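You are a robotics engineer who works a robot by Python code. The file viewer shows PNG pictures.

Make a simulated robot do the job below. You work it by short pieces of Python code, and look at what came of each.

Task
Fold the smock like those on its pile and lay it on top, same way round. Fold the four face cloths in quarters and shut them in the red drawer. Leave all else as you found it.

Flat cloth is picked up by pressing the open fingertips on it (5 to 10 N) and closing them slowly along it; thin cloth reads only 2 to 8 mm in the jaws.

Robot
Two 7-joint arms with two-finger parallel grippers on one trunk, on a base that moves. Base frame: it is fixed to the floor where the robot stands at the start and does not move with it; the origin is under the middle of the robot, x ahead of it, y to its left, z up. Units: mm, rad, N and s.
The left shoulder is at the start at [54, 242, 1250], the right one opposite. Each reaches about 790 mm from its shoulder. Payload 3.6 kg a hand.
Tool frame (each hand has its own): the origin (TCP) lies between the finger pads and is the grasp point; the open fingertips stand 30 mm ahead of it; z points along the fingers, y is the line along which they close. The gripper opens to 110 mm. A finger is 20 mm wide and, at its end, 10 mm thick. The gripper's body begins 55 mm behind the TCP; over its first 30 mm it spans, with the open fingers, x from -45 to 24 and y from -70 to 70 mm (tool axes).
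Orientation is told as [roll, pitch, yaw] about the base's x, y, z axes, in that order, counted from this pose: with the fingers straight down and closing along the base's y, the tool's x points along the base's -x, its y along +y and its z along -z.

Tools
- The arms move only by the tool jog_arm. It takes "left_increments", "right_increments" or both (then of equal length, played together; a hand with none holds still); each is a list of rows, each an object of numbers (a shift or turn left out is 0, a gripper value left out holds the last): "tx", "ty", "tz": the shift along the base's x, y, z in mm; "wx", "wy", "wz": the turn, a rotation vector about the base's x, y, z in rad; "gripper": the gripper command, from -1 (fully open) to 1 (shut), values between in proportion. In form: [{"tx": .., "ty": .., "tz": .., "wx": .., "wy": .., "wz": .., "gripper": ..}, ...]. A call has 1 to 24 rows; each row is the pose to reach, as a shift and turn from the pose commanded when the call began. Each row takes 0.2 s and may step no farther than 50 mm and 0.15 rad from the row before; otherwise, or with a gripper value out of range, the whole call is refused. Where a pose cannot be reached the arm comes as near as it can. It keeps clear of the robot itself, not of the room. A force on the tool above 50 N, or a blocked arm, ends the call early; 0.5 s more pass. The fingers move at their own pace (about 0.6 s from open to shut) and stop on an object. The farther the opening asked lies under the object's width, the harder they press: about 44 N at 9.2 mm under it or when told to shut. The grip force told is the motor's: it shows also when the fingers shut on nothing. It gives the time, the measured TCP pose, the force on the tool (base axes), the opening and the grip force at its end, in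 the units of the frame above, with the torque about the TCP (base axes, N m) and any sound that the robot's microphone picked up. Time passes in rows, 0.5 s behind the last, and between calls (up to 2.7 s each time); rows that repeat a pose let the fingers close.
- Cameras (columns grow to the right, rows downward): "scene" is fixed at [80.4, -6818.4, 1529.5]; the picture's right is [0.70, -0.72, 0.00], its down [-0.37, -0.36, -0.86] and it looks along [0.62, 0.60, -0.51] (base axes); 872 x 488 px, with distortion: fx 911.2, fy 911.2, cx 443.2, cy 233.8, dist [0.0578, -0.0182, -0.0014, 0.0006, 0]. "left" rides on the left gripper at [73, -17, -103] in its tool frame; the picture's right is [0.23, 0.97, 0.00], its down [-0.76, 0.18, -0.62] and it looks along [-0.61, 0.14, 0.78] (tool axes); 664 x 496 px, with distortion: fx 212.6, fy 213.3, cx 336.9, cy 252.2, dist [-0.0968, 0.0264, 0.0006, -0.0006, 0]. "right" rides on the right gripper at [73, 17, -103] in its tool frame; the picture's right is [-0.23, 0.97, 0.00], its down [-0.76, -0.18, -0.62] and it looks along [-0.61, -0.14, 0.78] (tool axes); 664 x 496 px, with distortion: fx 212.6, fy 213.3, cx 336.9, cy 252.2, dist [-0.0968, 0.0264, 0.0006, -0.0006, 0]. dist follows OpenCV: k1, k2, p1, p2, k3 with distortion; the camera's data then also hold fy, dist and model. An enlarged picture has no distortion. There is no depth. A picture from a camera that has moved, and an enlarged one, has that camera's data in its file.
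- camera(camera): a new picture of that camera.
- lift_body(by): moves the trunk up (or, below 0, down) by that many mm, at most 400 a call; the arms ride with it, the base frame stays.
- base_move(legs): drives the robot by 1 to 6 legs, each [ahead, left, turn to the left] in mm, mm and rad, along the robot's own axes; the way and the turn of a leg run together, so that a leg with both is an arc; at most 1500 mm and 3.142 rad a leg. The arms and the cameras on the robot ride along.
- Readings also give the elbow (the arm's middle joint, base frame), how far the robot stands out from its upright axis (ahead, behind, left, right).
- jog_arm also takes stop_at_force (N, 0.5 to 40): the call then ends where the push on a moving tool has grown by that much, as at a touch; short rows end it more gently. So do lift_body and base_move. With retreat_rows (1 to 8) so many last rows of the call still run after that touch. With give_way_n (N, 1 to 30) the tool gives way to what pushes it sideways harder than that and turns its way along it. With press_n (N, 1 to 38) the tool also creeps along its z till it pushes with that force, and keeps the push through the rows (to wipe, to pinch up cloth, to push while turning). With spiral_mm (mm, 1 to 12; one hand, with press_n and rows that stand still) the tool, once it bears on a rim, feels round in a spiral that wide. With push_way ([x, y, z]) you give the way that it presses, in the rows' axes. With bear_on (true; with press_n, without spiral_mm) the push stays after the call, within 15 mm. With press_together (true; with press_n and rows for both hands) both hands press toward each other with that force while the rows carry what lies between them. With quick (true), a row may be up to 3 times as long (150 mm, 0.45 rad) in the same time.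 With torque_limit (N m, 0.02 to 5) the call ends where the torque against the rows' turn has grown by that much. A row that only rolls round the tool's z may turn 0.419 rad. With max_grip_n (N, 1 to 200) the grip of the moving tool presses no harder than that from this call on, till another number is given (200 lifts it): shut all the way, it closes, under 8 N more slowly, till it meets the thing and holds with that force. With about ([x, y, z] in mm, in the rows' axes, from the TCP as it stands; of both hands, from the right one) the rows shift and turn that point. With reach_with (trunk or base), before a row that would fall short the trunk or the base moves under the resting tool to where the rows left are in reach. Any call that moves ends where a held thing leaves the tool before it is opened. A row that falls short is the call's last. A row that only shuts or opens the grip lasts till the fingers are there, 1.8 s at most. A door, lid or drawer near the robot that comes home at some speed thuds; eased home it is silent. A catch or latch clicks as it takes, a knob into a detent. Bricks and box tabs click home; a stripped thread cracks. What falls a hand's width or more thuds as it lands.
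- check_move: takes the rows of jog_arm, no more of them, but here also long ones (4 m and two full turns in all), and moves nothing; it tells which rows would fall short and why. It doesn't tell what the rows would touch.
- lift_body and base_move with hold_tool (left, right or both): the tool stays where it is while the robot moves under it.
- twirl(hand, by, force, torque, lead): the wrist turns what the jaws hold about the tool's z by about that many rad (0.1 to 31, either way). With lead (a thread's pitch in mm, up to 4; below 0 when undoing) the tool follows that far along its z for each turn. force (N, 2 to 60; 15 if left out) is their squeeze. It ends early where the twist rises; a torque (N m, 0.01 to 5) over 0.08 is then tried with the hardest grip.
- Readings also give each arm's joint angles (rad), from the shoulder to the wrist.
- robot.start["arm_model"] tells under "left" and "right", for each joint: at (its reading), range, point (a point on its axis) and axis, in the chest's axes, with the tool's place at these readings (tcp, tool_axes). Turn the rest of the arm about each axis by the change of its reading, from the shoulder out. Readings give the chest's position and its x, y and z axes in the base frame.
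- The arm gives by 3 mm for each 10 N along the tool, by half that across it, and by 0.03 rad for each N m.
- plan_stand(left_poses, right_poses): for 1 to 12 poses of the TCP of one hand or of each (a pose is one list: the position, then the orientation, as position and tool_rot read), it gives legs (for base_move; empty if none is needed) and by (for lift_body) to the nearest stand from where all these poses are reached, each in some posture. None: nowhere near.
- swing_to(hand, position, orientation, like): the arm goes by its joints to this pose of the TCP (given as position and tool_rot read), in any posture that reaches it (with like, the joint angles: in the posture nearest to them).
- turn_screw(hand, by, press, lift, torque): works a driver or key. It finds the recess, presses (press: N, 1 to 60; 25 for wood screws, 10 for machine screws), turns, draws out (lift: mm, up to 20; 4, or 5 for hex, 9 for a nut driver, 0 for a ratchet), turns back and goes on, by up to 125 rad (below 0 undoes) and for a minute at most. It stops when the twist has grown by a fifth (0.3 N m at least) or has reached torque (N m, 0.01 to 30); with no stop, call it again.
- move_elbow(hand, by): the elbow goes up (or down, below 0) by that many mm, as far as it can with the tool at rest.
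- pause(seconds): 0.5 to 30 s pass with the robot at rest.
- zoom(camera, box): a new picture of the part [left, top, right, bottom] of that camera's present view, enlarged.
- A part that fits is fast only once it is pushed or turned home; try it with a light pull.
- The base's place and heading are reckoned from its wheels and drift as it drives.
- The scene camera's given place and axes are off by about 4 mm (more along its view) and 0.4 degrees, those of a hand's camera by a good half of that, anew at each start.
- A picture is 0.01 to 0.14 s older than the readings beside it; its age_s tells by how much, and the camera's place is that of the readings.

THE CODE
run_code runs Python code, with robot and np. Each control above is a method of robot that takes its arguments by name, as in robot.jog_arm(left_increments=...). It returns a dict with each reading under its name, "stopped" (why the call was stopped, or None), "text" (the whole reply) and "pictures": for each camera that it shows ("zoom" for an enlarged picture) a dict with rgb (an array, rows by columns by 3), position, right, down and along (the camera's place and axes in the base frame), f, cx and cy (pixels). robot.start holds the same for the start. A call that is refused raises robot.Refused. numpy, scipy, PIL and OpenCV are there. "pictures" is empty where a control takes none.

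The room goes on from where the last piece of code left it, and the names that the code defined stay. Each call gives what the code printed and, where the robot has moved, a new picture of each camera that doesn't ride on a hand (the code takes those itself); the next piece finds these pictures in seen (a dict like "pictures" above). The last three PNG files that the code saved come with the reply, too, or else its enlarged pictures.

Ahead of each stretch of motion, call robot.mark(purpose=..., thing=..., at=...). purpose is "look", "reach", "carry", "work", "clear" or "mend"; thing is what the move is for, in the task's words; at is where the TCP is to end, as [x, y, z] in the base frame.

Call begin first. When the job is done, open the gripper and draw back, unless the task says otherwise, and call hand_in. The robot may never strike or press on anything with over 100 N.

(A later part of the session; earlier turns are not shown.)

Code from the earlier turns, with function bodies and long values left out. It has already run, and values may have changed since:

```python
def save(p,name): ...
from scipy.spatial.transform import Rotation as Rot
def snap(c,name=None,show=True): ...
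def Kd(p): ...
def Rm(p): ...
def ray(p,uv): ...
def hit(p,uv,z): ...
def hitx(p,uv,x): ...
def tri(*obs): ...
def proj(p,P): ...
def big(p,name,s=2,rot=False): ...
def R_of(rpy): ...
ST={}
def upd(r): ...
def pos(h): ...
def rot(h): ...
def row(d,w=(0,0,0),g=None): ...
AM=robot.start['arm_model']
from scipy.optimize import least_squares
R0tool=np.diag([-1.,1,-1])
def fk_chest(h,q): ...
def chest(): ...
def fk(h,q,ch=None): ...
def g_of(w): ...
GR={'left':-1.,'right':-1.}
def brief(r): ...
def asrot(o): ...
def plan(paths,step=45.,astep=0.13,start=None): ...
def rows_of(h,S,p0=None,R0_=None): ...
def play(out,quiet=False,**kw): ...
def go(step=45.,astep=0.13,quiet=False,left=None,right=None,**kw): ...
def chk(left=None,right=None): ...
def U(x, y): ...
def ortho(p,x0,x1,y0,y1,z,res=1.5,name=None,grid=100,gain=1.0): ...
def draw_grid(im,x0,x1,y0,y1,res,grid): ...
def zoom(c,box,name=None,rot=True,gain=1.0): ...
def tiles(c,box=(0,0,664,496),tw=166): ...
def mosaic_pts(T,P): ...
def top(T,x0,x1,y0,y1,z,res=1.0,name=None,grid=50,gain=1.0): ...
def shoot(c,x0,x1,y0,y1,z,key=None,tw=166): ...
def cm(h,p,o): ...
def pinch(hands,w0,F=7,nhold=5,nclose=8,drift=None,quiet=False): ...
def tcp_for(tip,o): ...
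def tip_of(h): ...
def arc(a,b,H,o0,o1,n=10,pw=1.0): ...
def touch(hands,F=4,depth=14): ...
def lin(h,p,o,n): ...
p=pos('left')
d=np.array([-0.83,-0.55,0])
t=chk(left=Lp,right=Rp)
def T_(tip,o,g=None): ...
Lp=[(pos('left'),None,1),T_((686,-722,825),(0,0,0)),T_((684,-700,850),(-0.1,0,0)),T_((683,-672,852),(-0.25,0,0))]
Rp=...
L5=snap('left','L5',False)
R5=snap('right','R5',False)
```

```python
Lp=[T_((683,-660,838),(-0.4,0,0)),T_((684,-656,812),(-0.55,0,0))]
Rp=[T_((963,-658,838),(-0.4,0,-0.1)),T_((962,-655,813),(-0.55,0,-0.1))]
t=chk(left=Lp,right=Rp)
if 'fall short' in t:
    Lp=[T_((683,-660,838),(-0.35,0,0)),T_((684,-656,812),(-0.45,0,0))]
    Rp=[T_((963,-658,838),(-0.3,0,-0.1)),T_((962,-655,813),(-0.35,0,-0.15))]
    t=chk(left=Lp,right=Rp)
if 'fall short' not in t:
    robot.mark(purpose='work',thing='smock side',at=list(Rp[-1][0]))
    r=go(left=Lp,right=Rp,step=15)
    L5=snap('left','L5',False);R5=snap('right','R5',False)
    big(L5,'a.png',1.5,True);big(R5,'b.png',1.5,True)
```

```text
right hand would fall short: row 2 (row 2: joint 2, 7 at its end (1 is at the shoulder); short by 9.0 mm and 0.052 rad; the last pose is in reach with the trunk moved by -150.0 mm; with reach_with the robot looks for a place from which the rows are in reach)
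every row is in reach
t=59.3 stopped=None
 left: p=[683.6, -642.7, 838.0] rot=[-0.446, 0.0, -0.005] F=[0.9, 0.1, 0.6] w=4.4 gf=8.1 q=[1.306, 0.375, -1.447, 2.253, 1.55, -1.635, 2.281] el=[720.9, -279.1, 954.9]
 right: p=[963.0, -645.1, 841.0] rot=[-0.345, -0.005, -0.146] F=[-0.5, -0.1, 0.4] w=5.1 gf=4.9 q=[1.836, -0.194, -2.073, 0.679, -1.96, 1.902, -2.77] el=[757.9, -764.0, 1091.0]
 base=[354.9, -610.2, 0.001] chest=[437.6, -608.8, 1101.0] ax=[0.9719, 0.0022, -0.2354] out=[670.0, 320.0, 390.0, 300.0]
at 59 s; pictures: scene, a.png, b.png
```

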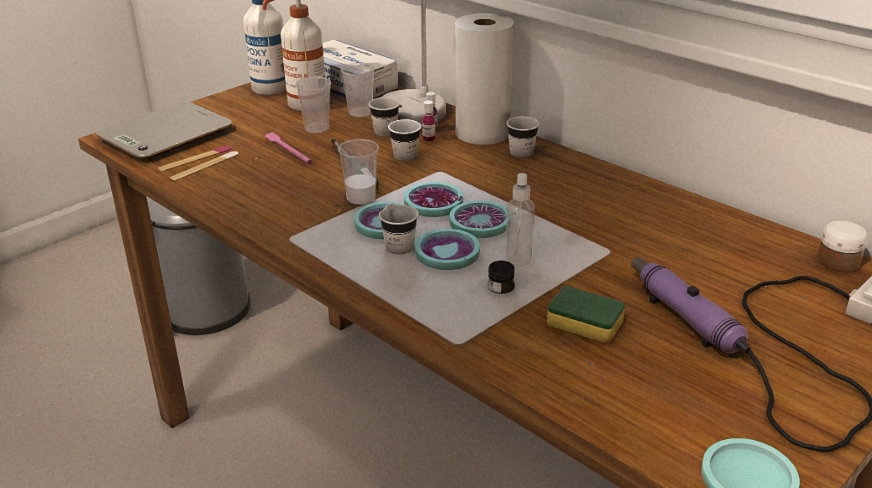

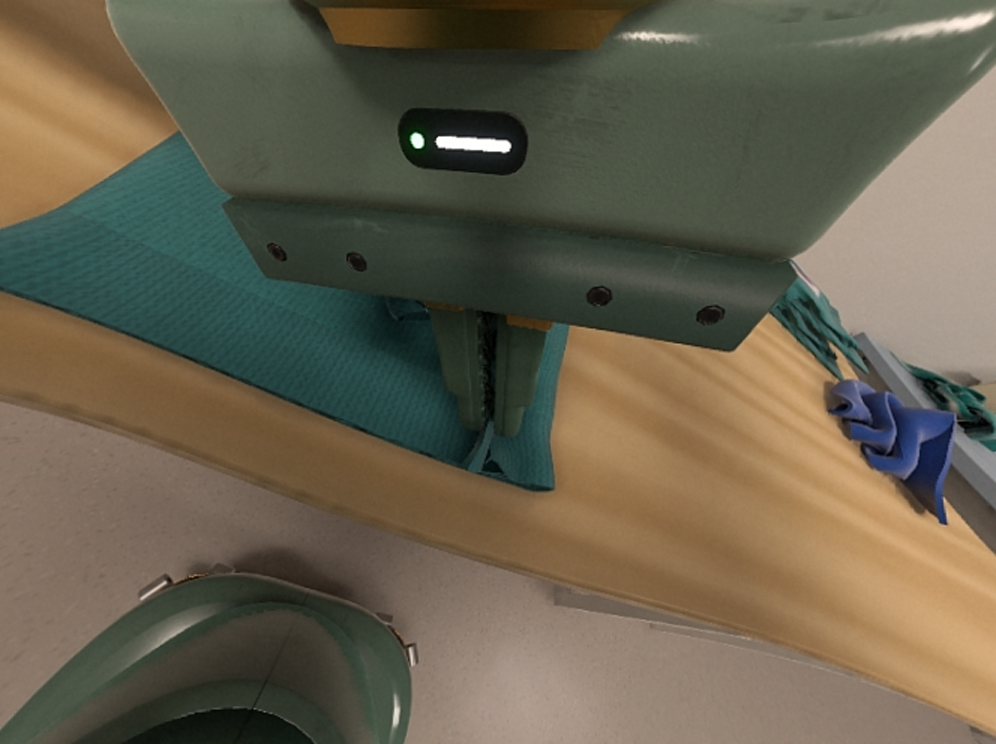

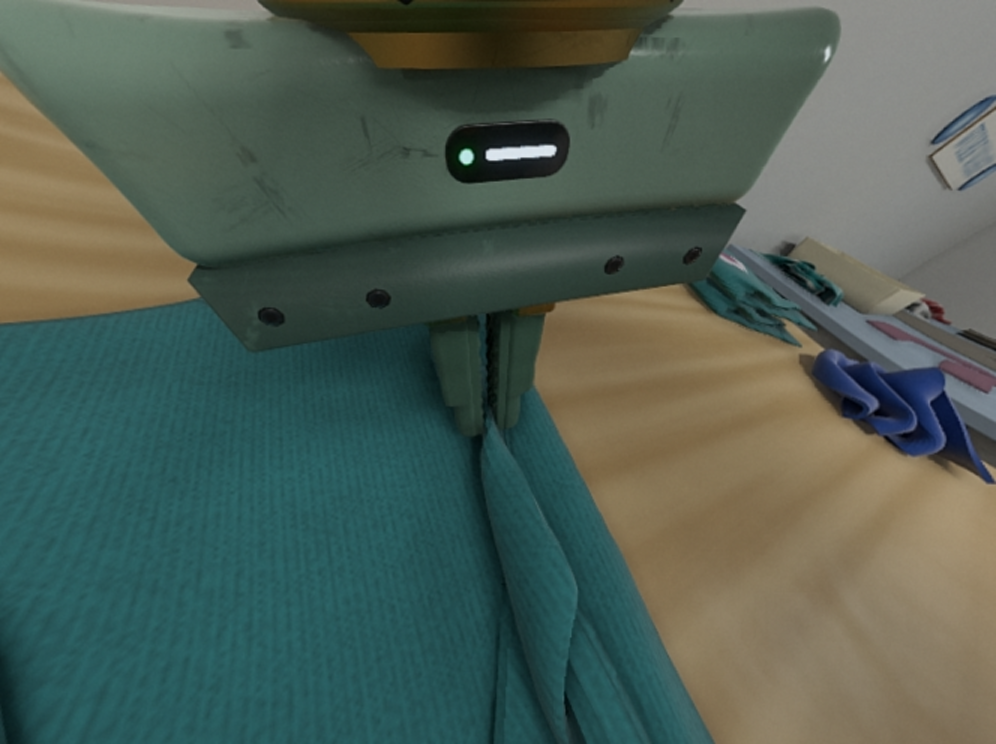

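```python
pl,pr=pos('left'),pos('right')
robot.mark(purpose='clear',thing='smock side',at=list(pr+[0,10,60]))
r=go(left=[(pl,None,g_of(24)),(pl+[0,14,8],None,g_of(30)),(pl+[0,20,60],(-0.3,0,0),g_of(30))],
     right=[(pr,None,g_of(24)),(pr+[0,12,8],(-0.3,0,-0.15),g_of(30)),(pr+[-5,10,60],(-0.2,0,-0.15),g_of(30))],quiet=True)
Lp=[([790,-440,955],(-0.1,0,0)),([965,-450,965],(0,-0.05,0.1))]
Rp=[([850,-670,950],(0,0,-0.1)),([712,-520,950],(0,0,0))]
t=chk(left=Lp,right=Rp)
if 'fall short' not in t:
    robot.mark(purpose='reach',thing='smock side',at=[965,-450,965])
    r=go(left=Lp,right=Rp)
    TL8=shoot('left',820,1120,-760,-400,805,'TL8',tw=220)
    top(TL8,810,1130,-790,-380,804,0.4,'a.png',20,1.3)
    TR8=shoot('right',620,900,-760,-400,805,'TR8',tw=220)
    top(TR8,600,920,-790,-380,803,0.4,'b.png',20,1.6)
```

```text
every row is in reach
t=63.4 stopped=None
 left: p=[964.5, -450.7, 965.1] rot=[0.002, -0.047, 0.1] F=[0.1, 0.1, 0.4] w=29.9 gf=0.0 q=[1.805, 0.45, -1.375, 1.319, 2.227, -2.154, 1.702] el=[748.0, -256.2, 1103.0]
 right: p=[712.1, -519.7, 950.2] rot=[-0.005, 0.0, 0.002] F=[0.4, -0.2, 0.5] w=29.9 gf=0.1 q=[2.033, -0.056, -1.62, 1.794, -1.909, 1.77, -1.857] el=[759.0, -803.0, 1165.9]
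 base=[354.9, -610.2, 0.001] chest=[437.2, -608.7, 1102.0] ax=[0.9721, 0.0021, -0.2345] out=[660.0, 320.0, 430.0, 300.0]
at 63 s; pictures: scene, a.png, b.png
```

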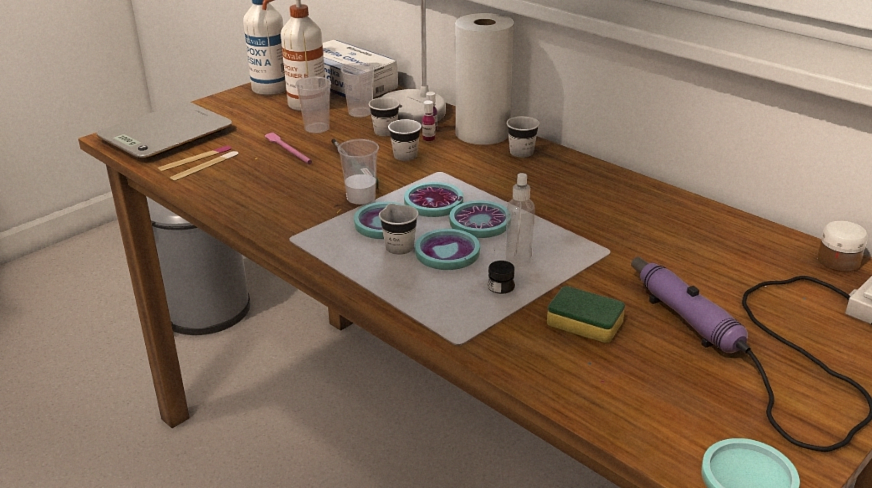

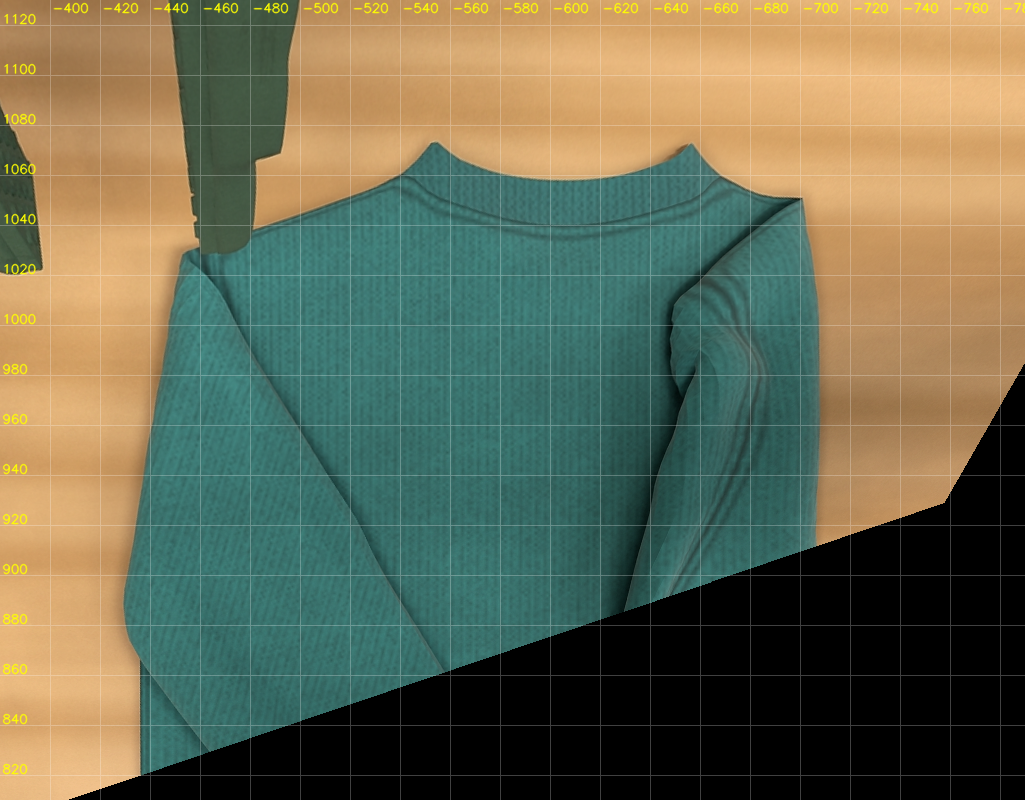

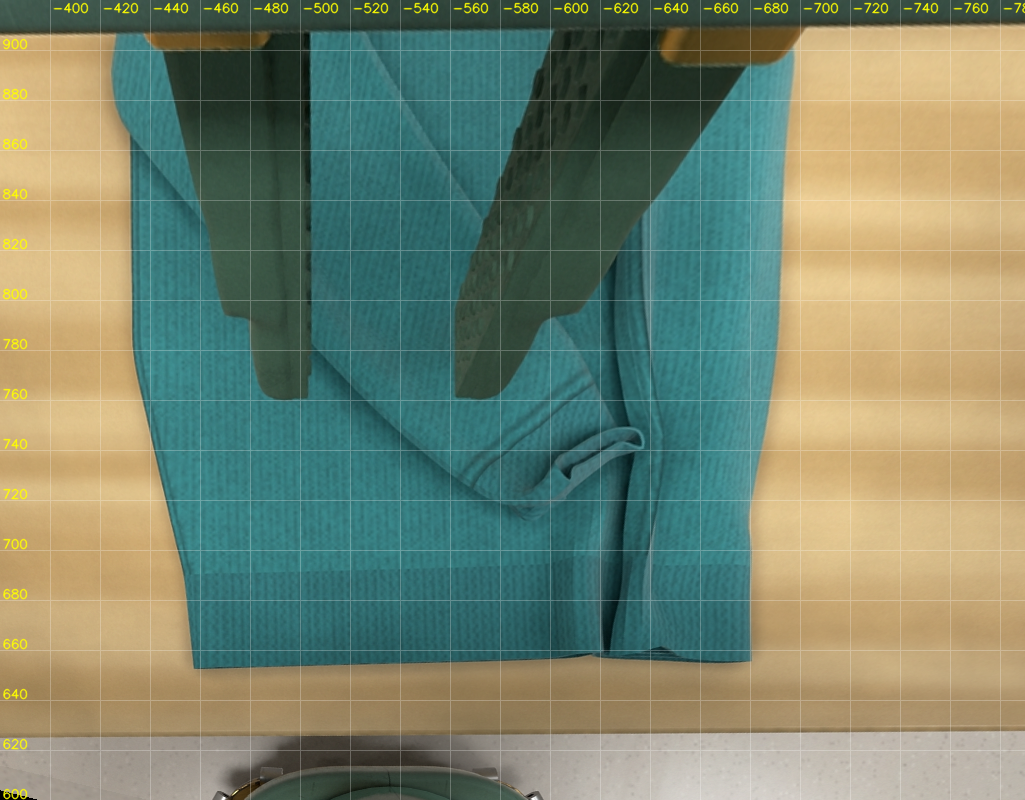

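```python
def pinch(hands,w0,F=7,nhold=6,nclose=5,drift=None,quiet=False,wend=13):
    args={}
    for h in hands:
        w=w0[h] if isinstance(w0,dict) else w0
        d=np.array((drift or {}).get(h,(0,0,0)),float)
        rows=[row((0,0,0),g=g_of(w))]*nhold
        for i in range(nclose):
            wi=w+(wend-w)*(i+1)/nclose
            rows.append(row(d*(w-wi)/w,g=g_of(wi)))
        rows+=[row(d*(1-wend/w/2),g=1),row(d,g=1),row(d,g=1)]
        args[h+'_increments']=rows;GR[h]=1.
    r=upd(robot.jog_arm(press_n=F,**args))
    if not quiet: brief(r)
    return r
print(pos('left'),pos('right'))
Lp=[([968,-454,858],(0,0,0.1),g_of(30)),([968,-454,837],(0,0,0.1),g_of(30))]
Rp=[([686,-466,858],(0,0,0),g_of(30)),([686,-466,836],(0,0,0),g_of(30))]
t=chk(left=Lp+[T_((972,-520,855),(0.1,0,0.1)),T_((972,-572,815),(0.4,0,0.1))],right=Rp+[T_((682,-505,850),(0.1,0,0)),T_((682,-532,813),(0.45,0,0))])
t=chk(left=Lp,right=Rp)
if 'fall short' not in t:
    robot.mark(purpose='reach',thing='smock side',at=[968,-454,833])
    r=go(left=Lp,right=Rp,step=30,quiet=True)
    robot.mark(purpose='work',thing='smock side',at=[968,-466,832])
    r=pinch(['left','right'],30,7,nhold=7,nclose=4,drift={'left':(1,-12,0),'right':(0,-12,0)})
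    zoom('left',[230,120,430,270],'z0',gain=1.3);zoom('right',[230,120,430,270],'z1',gain=1.6)
```

```text
[ 964.5 -450.7  965.1] [ 712.1 -519.7  950.2]
every row is in reach
every row is in reach
t=67.9 stopped=None
 left: p=[968.8, -465.3, 833.9] rot=[0.003, -0.007, 0.099] F=[-1.3, 1.3, 5.9] w=5.1 gf=5.1 q=[1.539, 0.374, -1.342, 1.21, 1.92, -1.95, 1.536] el=[746.9, -279.0, 1023.9]
 right: p=[684.7, -477.5, 830.8] rot=[0.009, 0.004, -0.001] F=[0.1, 1.6, 6.4] w=4.8 gf=9.8 q=[1.794, -0.223, -1.803, 1.688, -2.084, 1.595, -1.693] el=[754.1, -752.9, 1086.1]
 base=[354.9, -610.2, 0.001] chest=[436.4, -608.5, 1101.4] ax=[0.9722, 0.0022, -0.2342] out=[670.0, 320.0, 410.0, 300.0]
at 68 s; pictures: scene, z0.png, z1.png
```

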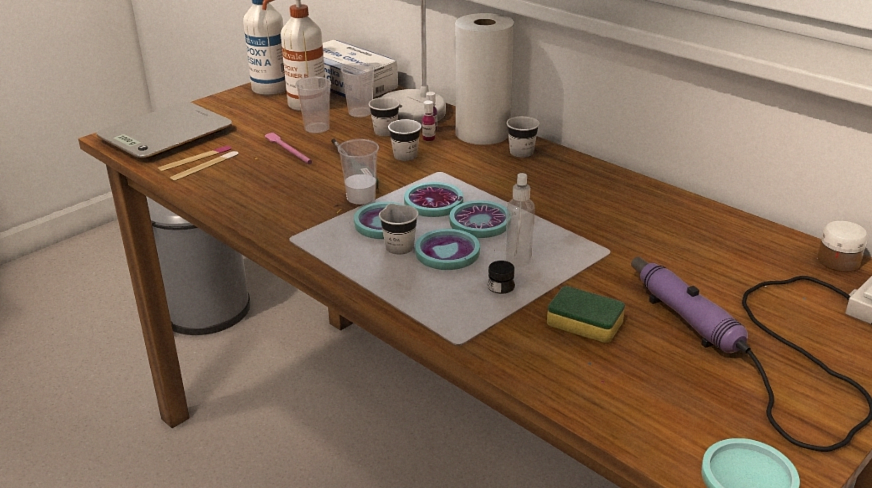

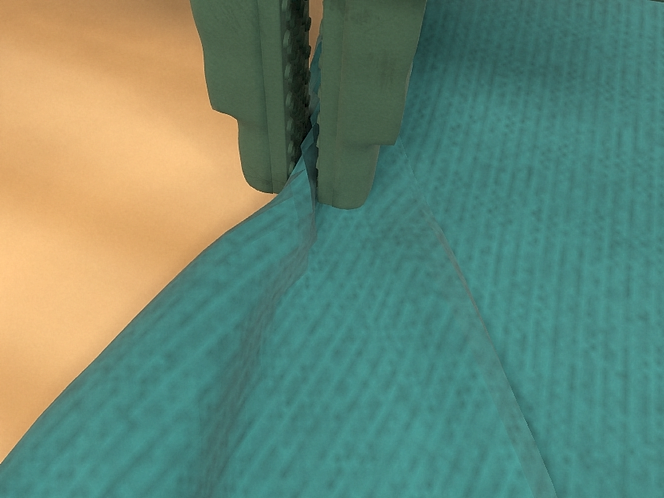

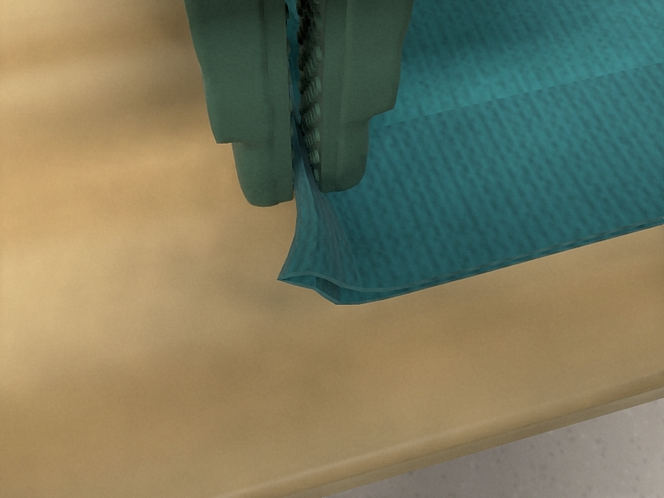

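```python
Lp=[T_((969,-472,826),(0,0,0.1)),T_((970,-500,858),(0.1,0,0.1)),T_((969,-540,860),(0.25,0,0.1)),T_((968,-564,840),(0.38,0,0.1)),T_((967,-570,816),(0.45,0,0.1))]
Rp=[T_((684,-483,822),(0,0,0)),T_((683,-500,842),(0.1,0,0)),T_((683,-522,844),(0.25,0,0)),T_((684,-532,832),(0.4,0,0)),T_((685,-534,812),(0.5,0,0))]
t=chk(left=Lp,right=Rp)
if 'fall short' not in t:
    robot.mark(purpose='work',thing='smock side',at=list(Lp[-1][0]))
    r=go(left=Lp,right=Rp,step=18)
    L5=snap('left','L5',False);R5=snap('right','R5',False)
    big(L5,'a.png',1.5,True);big(R5,'b.png',1.5,True)
```

```text
left hand would fall short: row 5 (row 5: joint 2 at its end (1 is at the shoulder); short by 4.0 mm and 0.017 rad; the last pose is in reach with the trunk moved by -150.0 mm; with reach_with the robot looks for a place from which the rows are in reach)
at 68 s; pictures: scene
```

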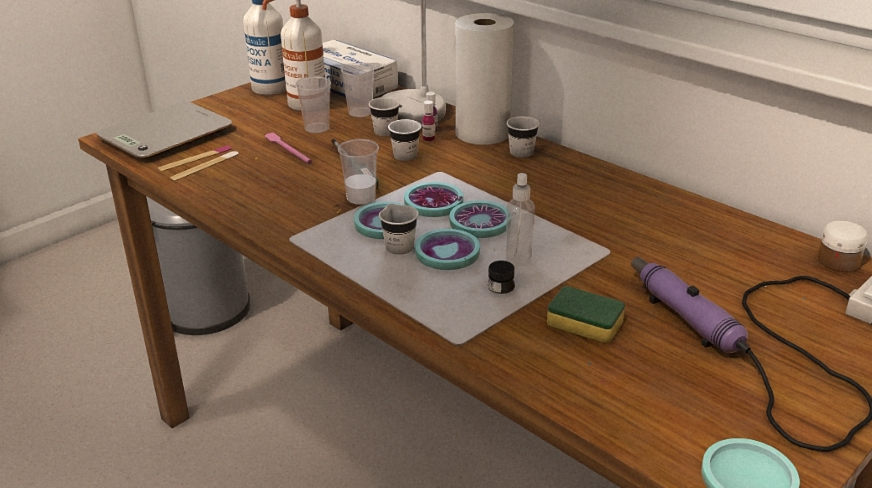

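```python
Lp=[T_((969,-472,826),(0,0,0.1)),T_((970,-500,858),(0.1,0,0.1)),T_((969,-540,860),(0.2,0,0.1)),T_((968,-564,840),(0.28,0,0.1)),T_((967,-570,816),(0.33,0,0.1))]
t=chk(left=Lp,right=Rp)
if 'fall short' not in t:
    robot.mark(purpose='work',thing='smock side',at=list(Lp[-1][0]))
    r=go(left=Lp,right=Rp,step=18)
    L5=snap('left','L5',False);R5=snap('right','R5',False)
    big(L5,'a.png',1.5,True);big(R5,'b.png',1.5,True)
```

```text
every row is in reach
t=70.8 stopped=None
 left: p=[968.2, -579.7, 841.2] rot=[0.321, 0.002, 0.101] F=[0.4, 0.5, 0.6] w=4.8 gf=4.9 q=[1.651, -0.194, -1.532, 0.599, 1.976, -2.154, 1.639] el=[753.1, -454.9, 1052.1]
 right: p=[686.4, -549.3, 835.0] rot=[0.497, 0.0, 0.001] F=[-0.3, 0.1, 0.0] w=4.4 gf=8.5 q=[1.611, 0.316, -1.742, 2.197, -2.379, 1.211, -1.506] el=[754.9, -919.2, 1032.0]
 base=[354.9, -610.2, 0.001] chest=[437.2, -608.4, 1101.4] ax=[0.972, 0.0021, -0.235] out=[680.0, 320.0, 300.0, 380.0]
at 71 s; pictures: scene, a.png, b.png
```

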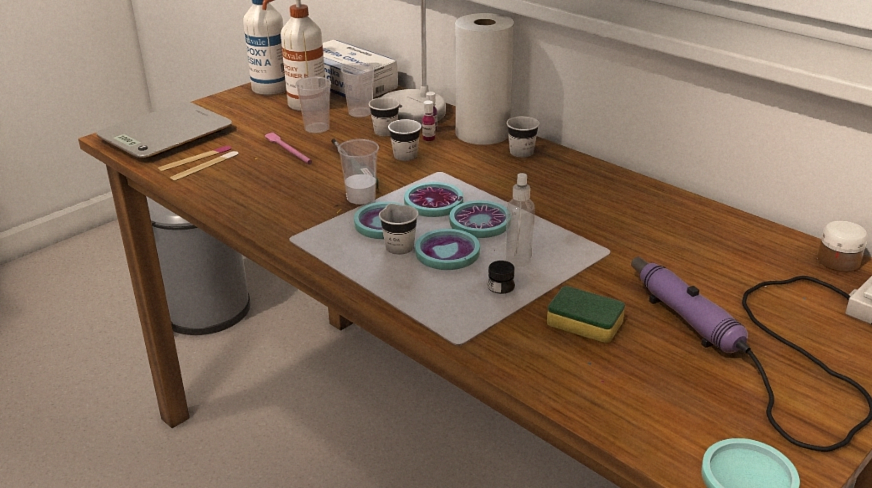

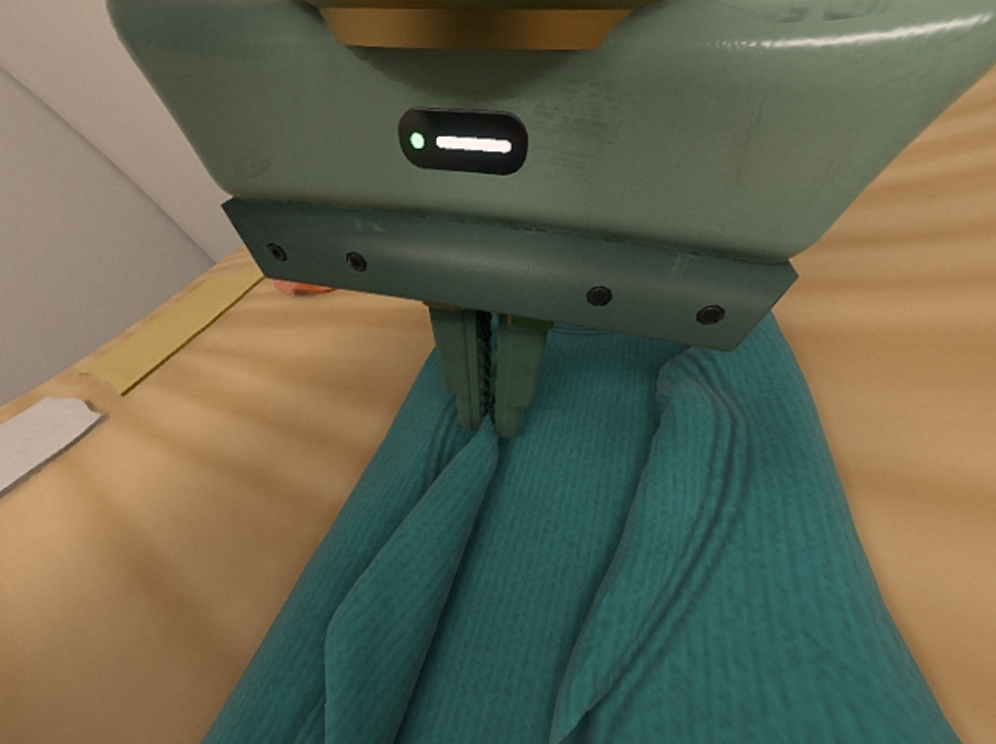

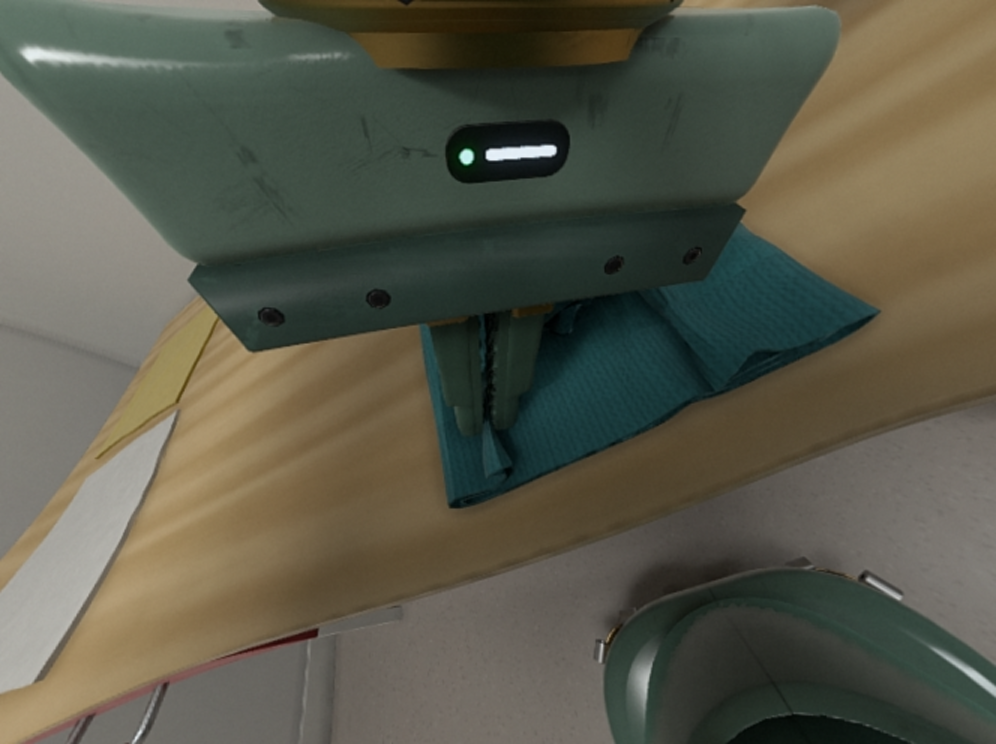

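```python
pl,pr=pos('left'),pos('right')
robot.mark(purpose='clear',thing='smock side',at=[930,-480,990])
r=go(left=[(pl,None,g_of(24)),(pl+[0,-6,12],(0.28,0,0.1),g_of(30)),(pl+[0,5,60],(0.15,0,0),g_of(30)),([950,-480,985],(0,0,-0.5),g_of(32))],
     right=[(pr,None,g_of(24)),(pr+[0,-8,12],None,g_of(30)),(pr+[0,-15,60],(0.3,0,0),g_of(30)),([770,-690,985],(0.05,0,-0.3),g_of(32))])
TL9=shoot('left',820,1120,-760,-440,805,'TL9',tw=220)
top(TL9,810,1130,-790,-420,808,0.4,'a.png',20,1.3)
TR9=shoot('right',620,980,-760,-440,805,'TR9',tw=220)
top(TR9,600,980,-790,-420,806,0.4,'b.png',20,1.6)
```

```text
t=73.7 stopped=None
 left: p=[949.9, -480.7, 985.3] rot=[0.002, -0.002, -0.506] F=[0.2, 0.1, 0.3] w=29.9 gf=0.1 q=[1.789, 0.372, -1.272, 1.304, 2.34, -2.34, 1.276] el=[755.8, -278.9, 1100.0]
 right: p=[769.0, -689.6, 985.2] rot=[0.051, 0.0, -0.304] F=[0.0, -0.1, -0.1] w=29.9 gf=0.0 q=[2.119, 0.543, -1.641, 2.089, -1.857, 1.773, -1.855] el=[726.0, -986.0, 1182.1]
 base=[354.9, -610.2, 0.001] chest=[437.2, -608.5, 1101.5] ax=[0.972, 0.0021, -0.2349] out=[650.0, 320.0, 410.0, 440.0]
at 74 s; pictures: scene, a.png, b.png
```

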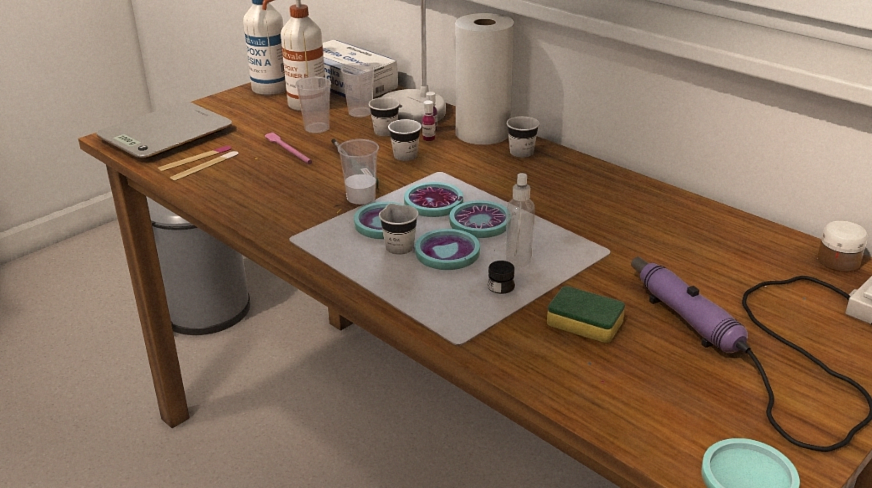

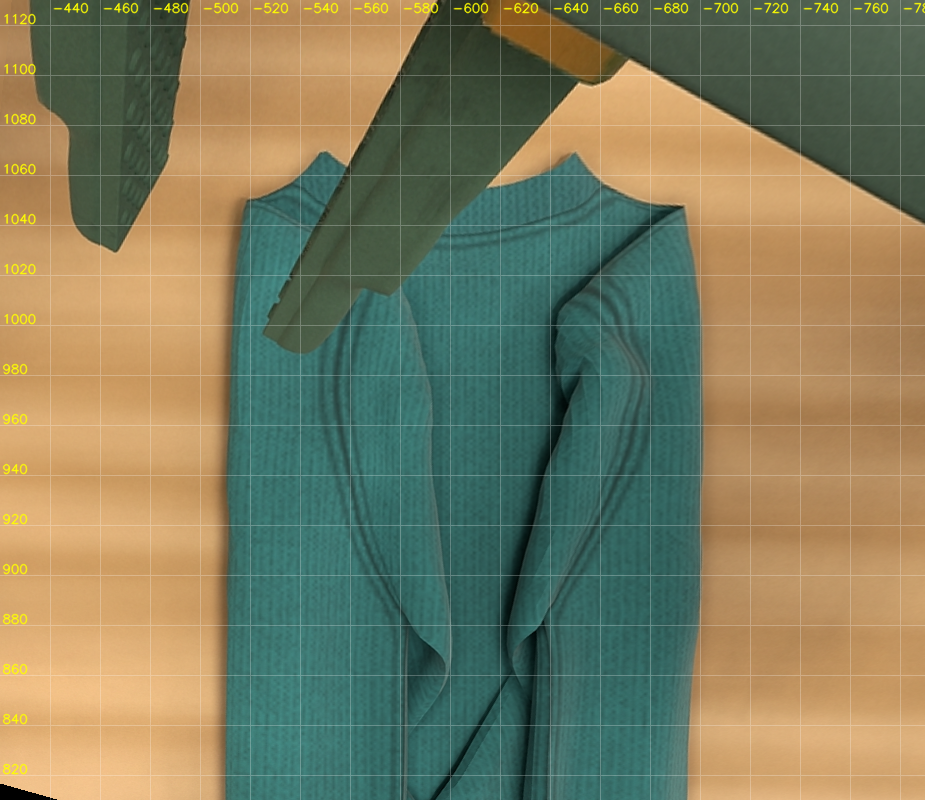

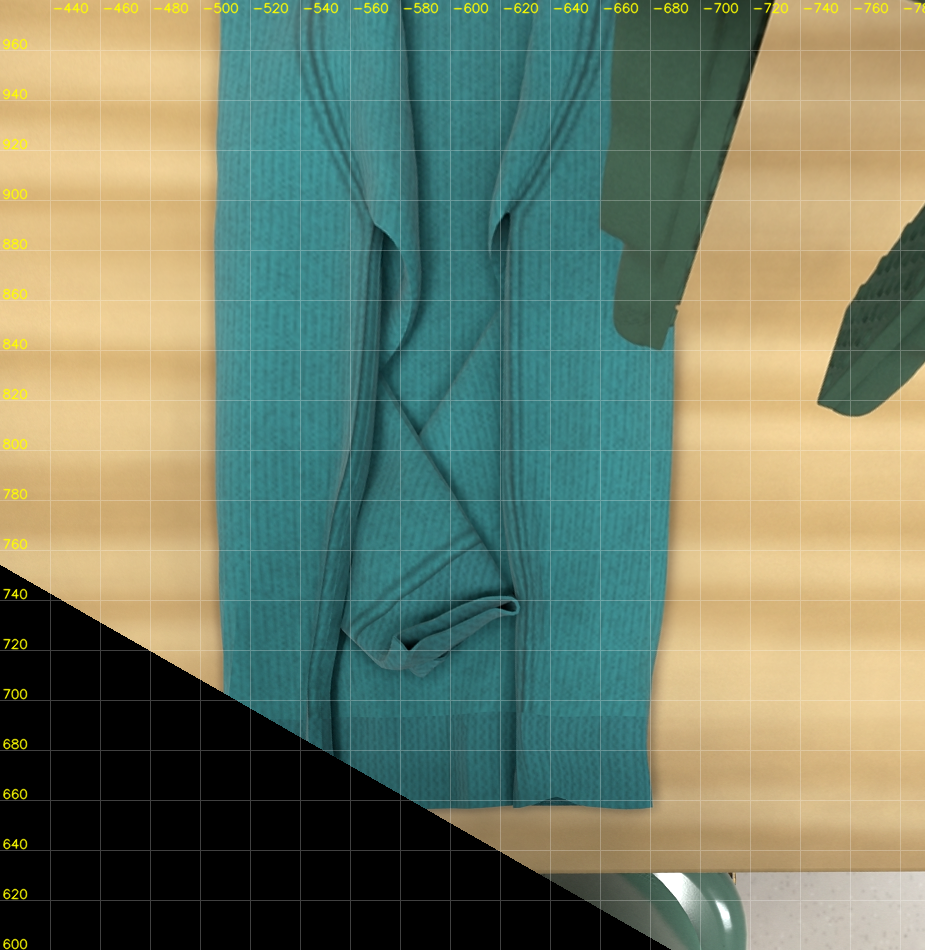

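```python
def to_now(p,o,base):
    bx,by,th=base;cx,cy,ct=ST['robot x, y, heading']
    Rz=Rot.from_euler('z',ct-th)
    q=Rz.apply(np.array(p,float)-[bx,by,0])+[cx,cy,0]
    return q,Rz*asrot(o)
def vchk(left=None,right=None,say=True):
    "items: (p,o,base|None)"
    args={}
    for h,v in(('left',left),('right',right)):
        if not v: continue
        S=[]
        for p,o,b in v:
            q,R=(np.array(p,float),asrot(o)) if b is None else to_now(p,o,b)
            S.append((q,R,None))
        args[h+'_increments']=rows_of(h,S)
    t=robot.check_move(**args)['text']
    if say: print(t[:420])
    return t
H=np.pi/2
preR=[([860,-720,985],(0,0,-1.8),None),([900,-720,985],(0,0,-3.3),None),([930,-700,985],(0,0,-3*H),None)]
preL=[([950,-480,985],(0,0,-1.0),None),([950,-480,985],(0,0,-1.3),None),([930,-500,985],(0,0,-H),None)]
vchk(preL,preR)
for bx in (375,395,415):
    b=(bx,-605,0)
    Lq=[([1040,-532,832],(0,0,-H),b),([870,-532,990],(0,0,-H),b),([700,-532,850],(0,0,-H),b),([850,-532,835],(0,0,-H),b)]
    Rq=[([1040,-680,832],(0,0,H),b),([870,-680,990],(0,0,H),b),([700,-680,850],(0,0,H),b),([850,-680,835],(0,0,H),b)]
    print(bx,end=' ');vchk(preL+Lq,preR+Rq)
```

```text
right hand would fall short: row 3 (row 3: joint 7 at its end (1 is at the shoulder); short by 9.0 mm and 1.257 rad; another posture of the arm reaches the last pose; with reach_with the robot looks for a place from which the rows are in reach)
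375 right hand would fall short: row 3, 4, 5, 6, 7 (row 3: joint 7 at its end (1 is at the shoulder); short by 9.0 mm and 1.257 rad; another posture of the arm reaches the last pose; with reach_with the robot looks for a place from which the rows are in reach)
395 right hand would fall short: row 3, 4, 5, 6, 7 (row 3: joint 7 at its end (1 is at the shoulder); short by 9.0 mm and 1.257 rad; another posture of the arm reaches the last pose; with reach_with the robot looks for a place from which the rows are in reach)
415 right hand would fall short: row 3, 4, 5, 6, 7 (row 3: joint 7 at its end (1 is at the shoulder); short by 9.0 mm and 1.257 rad; another posture of the arm reaches the last pose; with reach_with the robot looks for a place from which the rows are in reach)
at 74 s; pictures: scene
```

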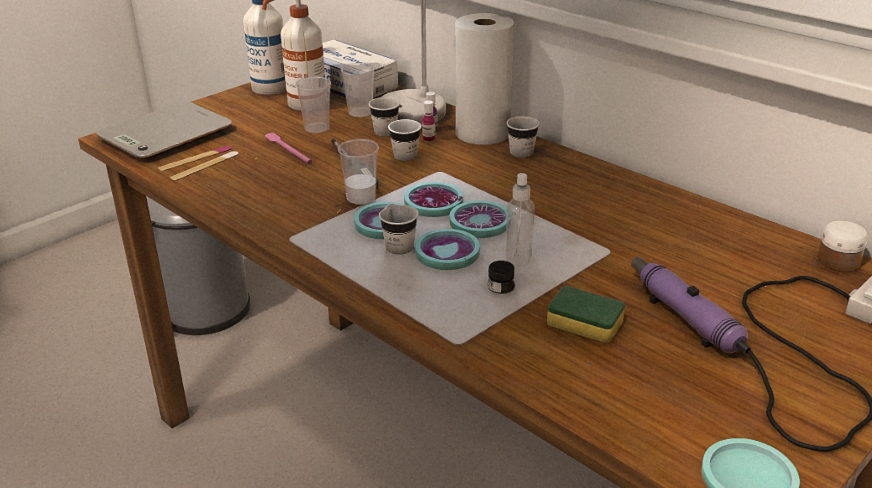

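```python
def ik(h,p,o,q0,ch=None,wreg=2.0):
    Rt=asrot(o).as_matrix()@R0tool;rg=np.array(AM[h]['range']);q0=np.clip(np.array(q0,float),rg[:,0]+1e-3,rg[:,1]-1e-3)
    def f(q):
        P,R,_=fk(h,q,ch)
        return np.r_[P-p,300*Rot.from_matrix(R@Rt.T).as_rotvec(),wreg*(q-q0)]
    s=least_squares(f,q0,bounds=(rg[:,0],rg[:,1]))
    e=f(s.x);return s.x,np.linalg.norm(e[:3]),np.linalg.norm(e[3:6])/300
qL=np.array(ST['left_joint angles']);qR=np.array(ST['right_joint angles'])
tgt=np.array([960,-720,975.])
q,e1,e2=ik('right',tgt,(0,0,H),qL+[0,0,0,0,0,0,-1]);print(np.round(q,2).tolist(),e1,e2)
for s in np.linspace(0,1,9):
    P,R,pts=fk('right',qR+(q-qR)*s);print(P,np.round(R[:,2],2).tolist(),pts[3],pts[5])
```

```text
[1.76, 0.31, -1.25, 1.23, 2.28, -2.34, 0.19] 0.004923184218112978 4.85300562714923e-06
[ 768.2 -689.9  985.4] [0.02, 0.05, -1.0] [ 726.  -985.8 1181.7] [ 765.3 -699.1 1175.1]
[ 747.1 -596.5 1024.7] [-0.23, 0.51, -0.83] [ 732.9 -977.5 1171.9] [ 790.5 -694.  1181.8]
[ 768.7 -523.2 1111.6] [-0.25, 0.88, -0.4] [ 739.2 -969.1 1161.6] [ 815.6 -691.1 1187.1]
[ 852.  -501.  1197.2] [0.06, 1.0, 0.03] [ 744.8 -960.6 1150.8] [ 840.7 -690.5 1190.6]
[ 966.2 -534.  1222.6] [0.53, 0.83, 0.16] [ 749.7 -952.2 1139.5] [ 865.7 -692.2 1191.8]
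[1050.5 -595.9 1170.3] [0.84, 0.53, -0.11] [ 754.  -943.7 1127.9] [ 890.4 -696.1 1190.3]
[1064.2 -653.7 1079.1] [0.79, 0.26, -0.56] [ 757.5 -935.2 1116. ] [ 914.6 -702.2 1185.5]
[1018.2 -693.  1006. ] [0.42, 0.09, -0.9] [ 760.3 -926.7 1103.8] [ 937.9 -710.2 1177.2]
[ 960. -720.  975.] [0.0, -0.0, -1.0] [ 762.3 -918.2 1091.4] [ 960.  -720.  1164.9]
at 74 s; pictures: none, as the robot has not moved
```

```python
def rows_of(h,S,p0=None,R0_=None):
    p0=pos(h) if p0 is None else p0;R0_=rot(h) if R0_ is None else R0_
    out=[];prev=np.zeros(3)
    for p,R,g in S:
        v=(R*R0_.inv()).as_rotvec();n=np.linalg.norm(v)
        if n>1e-6:
            c=[v,v-2*np.pi*v/n,v+2*np.pi*v/n];v=min(c,key=lambda a:np.linalg.norm(a-prev))
        prev=v;out.append(row(p-p0,v,g))
    return out
preR=[([860,-720,985],(0,0,-1.8),None),([900,-720,985],(0,0,-3.3),None),([930,-700,985],(0,0,-3*H),None)]
vchk(preL,preR)
for bx in (375,395,415):
    b=(bx,-605,0)
    Lq=[([1040,-532,832],(0,0,-H),b),([870,-532,990],(0,0,-H),b),([700,-532,850],(0,0,-H),b),([850,-532,835],(0,0,-H),b)]
    Rq=[([1040,-680,832],(0,0,H),b),([870,-680,990],(0,0,H),b),([700,-680,850],(0,0,H),b),([850,-680,835],(0,0,H),b)]
    print(bx,end=' ');vchk(preL+Lq,preR+Rq)
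```

```text
every row is in reach
375 every row is in reach
395 every row is in reach
415 every row is in reach
at 74 s; pictures: scene
```

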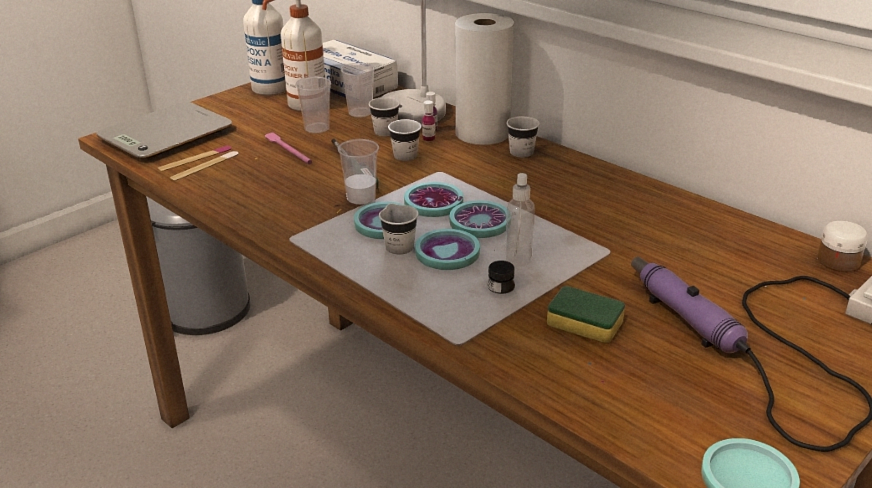

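```python
e=np.array([np.cos(np.radians(-15)),np.sin(np.radians(-15)),0])  # along crease, far end
c=np.array([np.cos(np.radians(-105)),np.sin(np.radians(-105)),0]) # toward collar
CR=np.array([1135,-1048,0.])
def place_poses(b,sp=140,tilt=0.):
    oL=Rot.from_euler('z',np.radians(-15))*Rot.from_euler('y',-tilt);oR=oL*Rot.from_euler('z',np.pi)
    Lq=[];Rq=[]
    for s,z in((190,1040),(100,1000),(25,860)):
        m=CR+c*s+[0,0,z]
        Lq.append((tcp_for(m-e*sp/2,oL),oL,b));Rq.append((tcp_for(m+e*sp/2,oR),oR,b))
    return Lq,Rq
b0=(390,-605,0)
midL=[([850,-532,1060],(0,0,-H),b0)];midR=[([850,-680,1060],(0,0,H),b0)]
for b in [(450,-1050,0),(450,-1050,0.2),(450,-1100,0.35),(480,-1080,0.2),(450,-1150,0.5)]:
    for tilt in (0,0.3):
        Lq,Rq=place_poses(b,140,tilt);print(b,tilt,end=' ');vchk(preL+midL+Lq,preR+midR+Rq)
```

```text
(450, -1050, 0) 0 left hand would fall short: row 5, 6 (row 5: joint 2 at its end (1 is at the shoulder); short by 50.0 mm and 0.244 rad; another posture of the arm reaches the last pose; with reach_with the robot looks for a place from which the rows are in reach)
right hand would fall short: row 5, 6, 7 (row 5: the arm is stretched; short by 26.0 mm and 0.122 rad; no clear posture reaches the last pose from here; it does with the ba
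(450, -1050, 0) 0.3 right hand would fall short: row 7 (row 7: the arm is stretched; short by 65.0 mm and 0.0 rad; the last pose is in reach with the trunk moved by -50.0 mm; with reach_with the robot looks for a place from which the rows are in reach)
(450, -1050, 0.2) 0 left hand would fall short: row 5, 6, 7 (row 5: joint 2 at its end (1 is at the shoulder); short by 124.0 mm and 0.384 rad; the last pose is in reach with the trunk moved by -200.0 mm; with reach_with the robot looks for a place from which the rows are in reach)
right hand would fall short: row 7 (row 7: the arm is stretched; short by 100.0 mm and 0.0 rad; the last pose is in reach with the trunk moved by -50.0 mm; w
(450, -1050, 0.2) 0.3 left hand would fall short: row 5, 6 (row 5: joint 2 at its end (1 is at the shoulder); short by 76.0 mm and 0.244 rad; another posture of the arm reaches the last pose; with reach_with the robot looks for a place from which the rows are in reach)
(450, -1100, 0.35) 0 left hand would fall short: row 5, 6, 7 (row 5: joint 2 at its end (1 is at the shoulder); short by 140.0 mm and 0.367 rad; no clear posture reaches the last pose from here; it does with the base 71.0 mm ahead and -71.0 to the left; with reach_with the robot looks for a place from which the rows are in reach)
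(450, -1100, 0.35) 0.3 left hand would fall short: row 5, 6, 7 (row 5: joint 2 at its end (1 is at the shoulder); short by 92.0 mm and 0.244 rad; the last pose is in reach with the trunk moved by -50.0 mm; with reach_with the robot looks for a place from which the rows are in reach)
(480, -1080, 0.2) 0 left hand would fall short: row 5, 6, 7 (row 5: joint 2 at its end (1 is at the shoulder); short by 81.0 mm and 0.279 rad; another posture of the arm reaches the last pose; with reach_with the robot looks for a place from which the rows are in reach)
(480, -1080, 0.2) 0.3 left hand would fall short: row 5 (row 5: joint 2 at its end (1 is at the shoulder); short by 31.0 mm and 0.105 rad; another posture of the arm reaches the last pose; with reach_with the robot looks for a place from which the rows are in reach)
(450, -1150, 0.5) 0 left hand would fall short: row 5, 6, 7 (row 5: joint 2 at its end (1 is at the shoulder); short by 158.0 mm and 0.314 rad; no clear posture reaches the last pose from here; it does with the base 0.0 mm ahead and -200.0 to the left; with reach_with the robot looks for a place from which the rows are in reach)
(450, -1150, 0.5) 0.3 left hand would fall short: row 5, 6, 7 (row 5: joint 2 at its end (1 is at the shoulder); short by 110.0 mm and 0.227 rad; the last pose is in reach with the trunk moved by -200.0 mm; with reach_with the robot looks for a place from which the rows are in reach)
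at 74 s; pictures: scene
```

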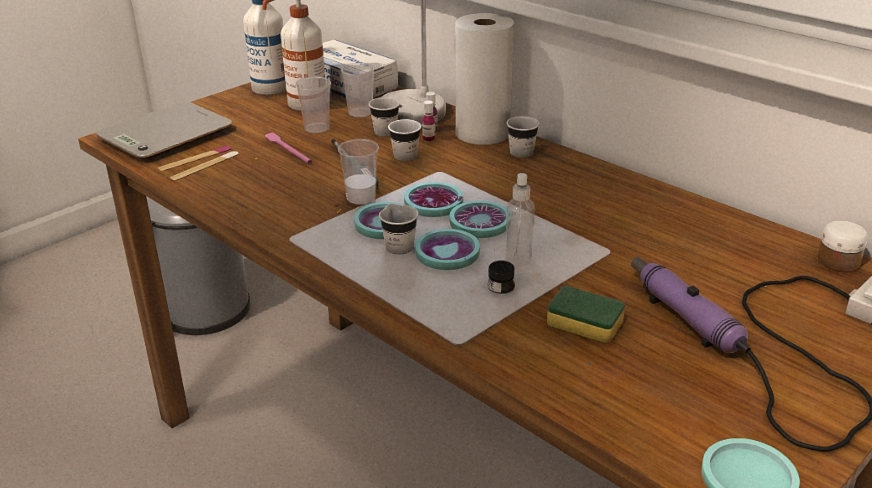

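```python
import re
def short(t): return 'OK' if 'fall short' not in t else ' | '.join(l[:135].replace('would fall short','') for l in t.split('\n'))
for b in [(450,-1060,0.05),(465,-1060,0.0),(465,-1050,0.08),(465,-1020,0.0),(450,-1020,0.05)]:
    for tilt in (0.35,0.5):
        Lq,Rq=place_poses(b,140,tilt);print(b,tilt,short(vchk(preL+midL+Lq,preR+midR+Rq,False)))
# trunk front probe: fingers down, camera to the side, left hand in front of the waist
for z in (700,760):
  for x in (620,590,570,550,530):
    t=vchk([([760,-560,900],(0,0,-H),None),([x,-610,z],(0,0,-H),None)],[([800,-900,1000],(0,0,-0.3),None)]*2,False);print(z,x-355,short(t))
```

```text
(450, -1060, 0.05) 0.35 OK
(450, -1060, 0.05) 0.5 OK
(465, -1060, 0.0) 0.35 OK
(465, -1060, 0.0) 0.5 OK
(465, -1050, 0.08) 0.35 left hand : row 5 (row 5: joint 2 at its end (1 is at the shoulder); short by 11.0 mm and 0.052 rad; another posture of
(465, -1050, 0.08) 0.5 OK
(465, -1020, 0.0) 0.35 left hand : row 5 (row 5: joint 2 at its end (1 is at the shoulder); short by 9.0 mm and 0.035 rad; another posture of 
(465, -1020, 0.0) 0.5 OK
(450, -1020, 0.05) 0.35 left hand : row 5 (row 5: joint 2 at its end (1 is at the shoulder); short by 36.0 mm and 0.14 rad; another posture of 
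(450, -1020, 0.05) 0.5 left hand : row 5 (row 5: joint 2 at its end (1 is at the shoulder); short by 13.0 mm and 0.052 rad; another posture of
700 265 OK
700 235 left hand : row 2 (row 2: the arm would meet the robot's body; short by 43.0 mm and 0.0 rad; the last pose is in reach 
700 215 left hand : row 2 (row 2: the arm would meet the robot's body; short by 74.0 mm and 0.0 rad; the last pose is in reach 
700 195 left hand : row 2 (row 2: the arm would meet the robot's body; short by 101.0 mm and 0.0 rad; the last pose is in reach
700 175 left hand : row 2 (row 2: the arm would meet the robot's body; short by 123.0 mm and 0.0 rad; the last pose is in reach
760 265 OK
760 235 left hand : row 2 (row 2: the arm would meet the robot's body; short by 44.0 mm and 0.0 rad; the last pose is in reach 
760 215 left hand : row 2 (row 2: the arm would meet the robot's body; short by 66.0 mm and 0.0 rad; the last pose is in reach 
760 195 left hand : row 2 (row 2: the arm would meet the robot's body; short by 86.0 mm and 0.0 rad; the last pose is in reach 
760 175 left hand : row 2 (row 2: the arm would meet the robot's body; short by 108.0 mm and 0.0 rad; the last pose is in reach
at 74 s; pictures: scene
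```

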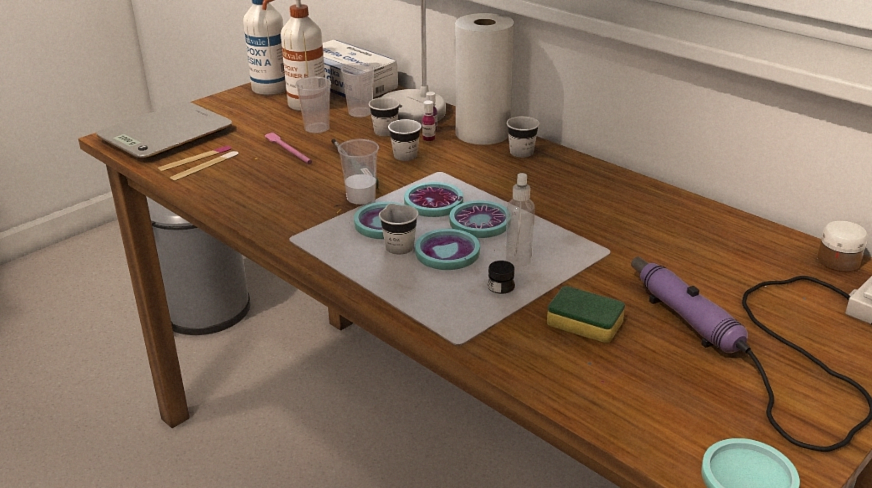

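```python
robot.mark(purpose='reach',thing='smock shoulders',at=[1030,-690,925])
r=upd(robot.base_move(legs=[[35,0,0]]))
Lp=[([1000,-480,985],(0,0,-0.9),g_of(32)),([1015,-490,970],(0,0,-1.3),g_of(32)),([1030,-522,925],(0,0,-H),g_of(32))]
Rp=[([890,-730,985],(0,0,-1.9),g_of(32)),([980,-730,970],(0,0,-3.5),g_of(32)),([1030,-690,925],(0,0,-3*H),g_of(32))]
t=chk(left=Lp,right=Rp)
if 'fall short' not in t:
    r=go(left=Lp,right=Rp,astep=0.24,quick=True)
    TL9=shoot('left',920,1120,-720,-480,805,'TL9',tw=220)
    top(TL9,900,1120,-740,-470,804,0.3,'a.png',20,1.3)
    TR9=shoot('right',920,1120,-720,-480,805,'TR9',tw=220)
    top(TR9,900,1120,-740,-470,804,0.3,'b.png',20,1.6)
```

```text
every row is in reach
t=80.0 stopped=None
 left: p=[1029.0, -521.4, 925.6] rot=[-0.002, -0.005, -1.569] F=[0.7, 0.2, 0.1] w=29.9 gf=0.1 q=[1.578, 0.091, -0.956, 0.949, 1.939, -2.41, 0.042] el=[798.1, -362.1, 1042.0]
 right: p=[1028.3, -690.2, 925.5] rot=[0.003, 0.003, 1.572] F=[0.1, -0.1, 0.1] w=29.9 gf=0.1 q=[1.78, 0.161, -1.428, 0.946, -2.367, 2.054, 1.658] el=[804.1, -871.0, 1091.9]
 base=[386.1, -609.6, 0.003] chest=[471.5, -608.6, 1101.1] ax=[0.9718, 0.0026, -0.2356] out=[700.0, 300.0, 330.0, 340.0]
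at 80 s; pictures: scene, a.png, b.png
```

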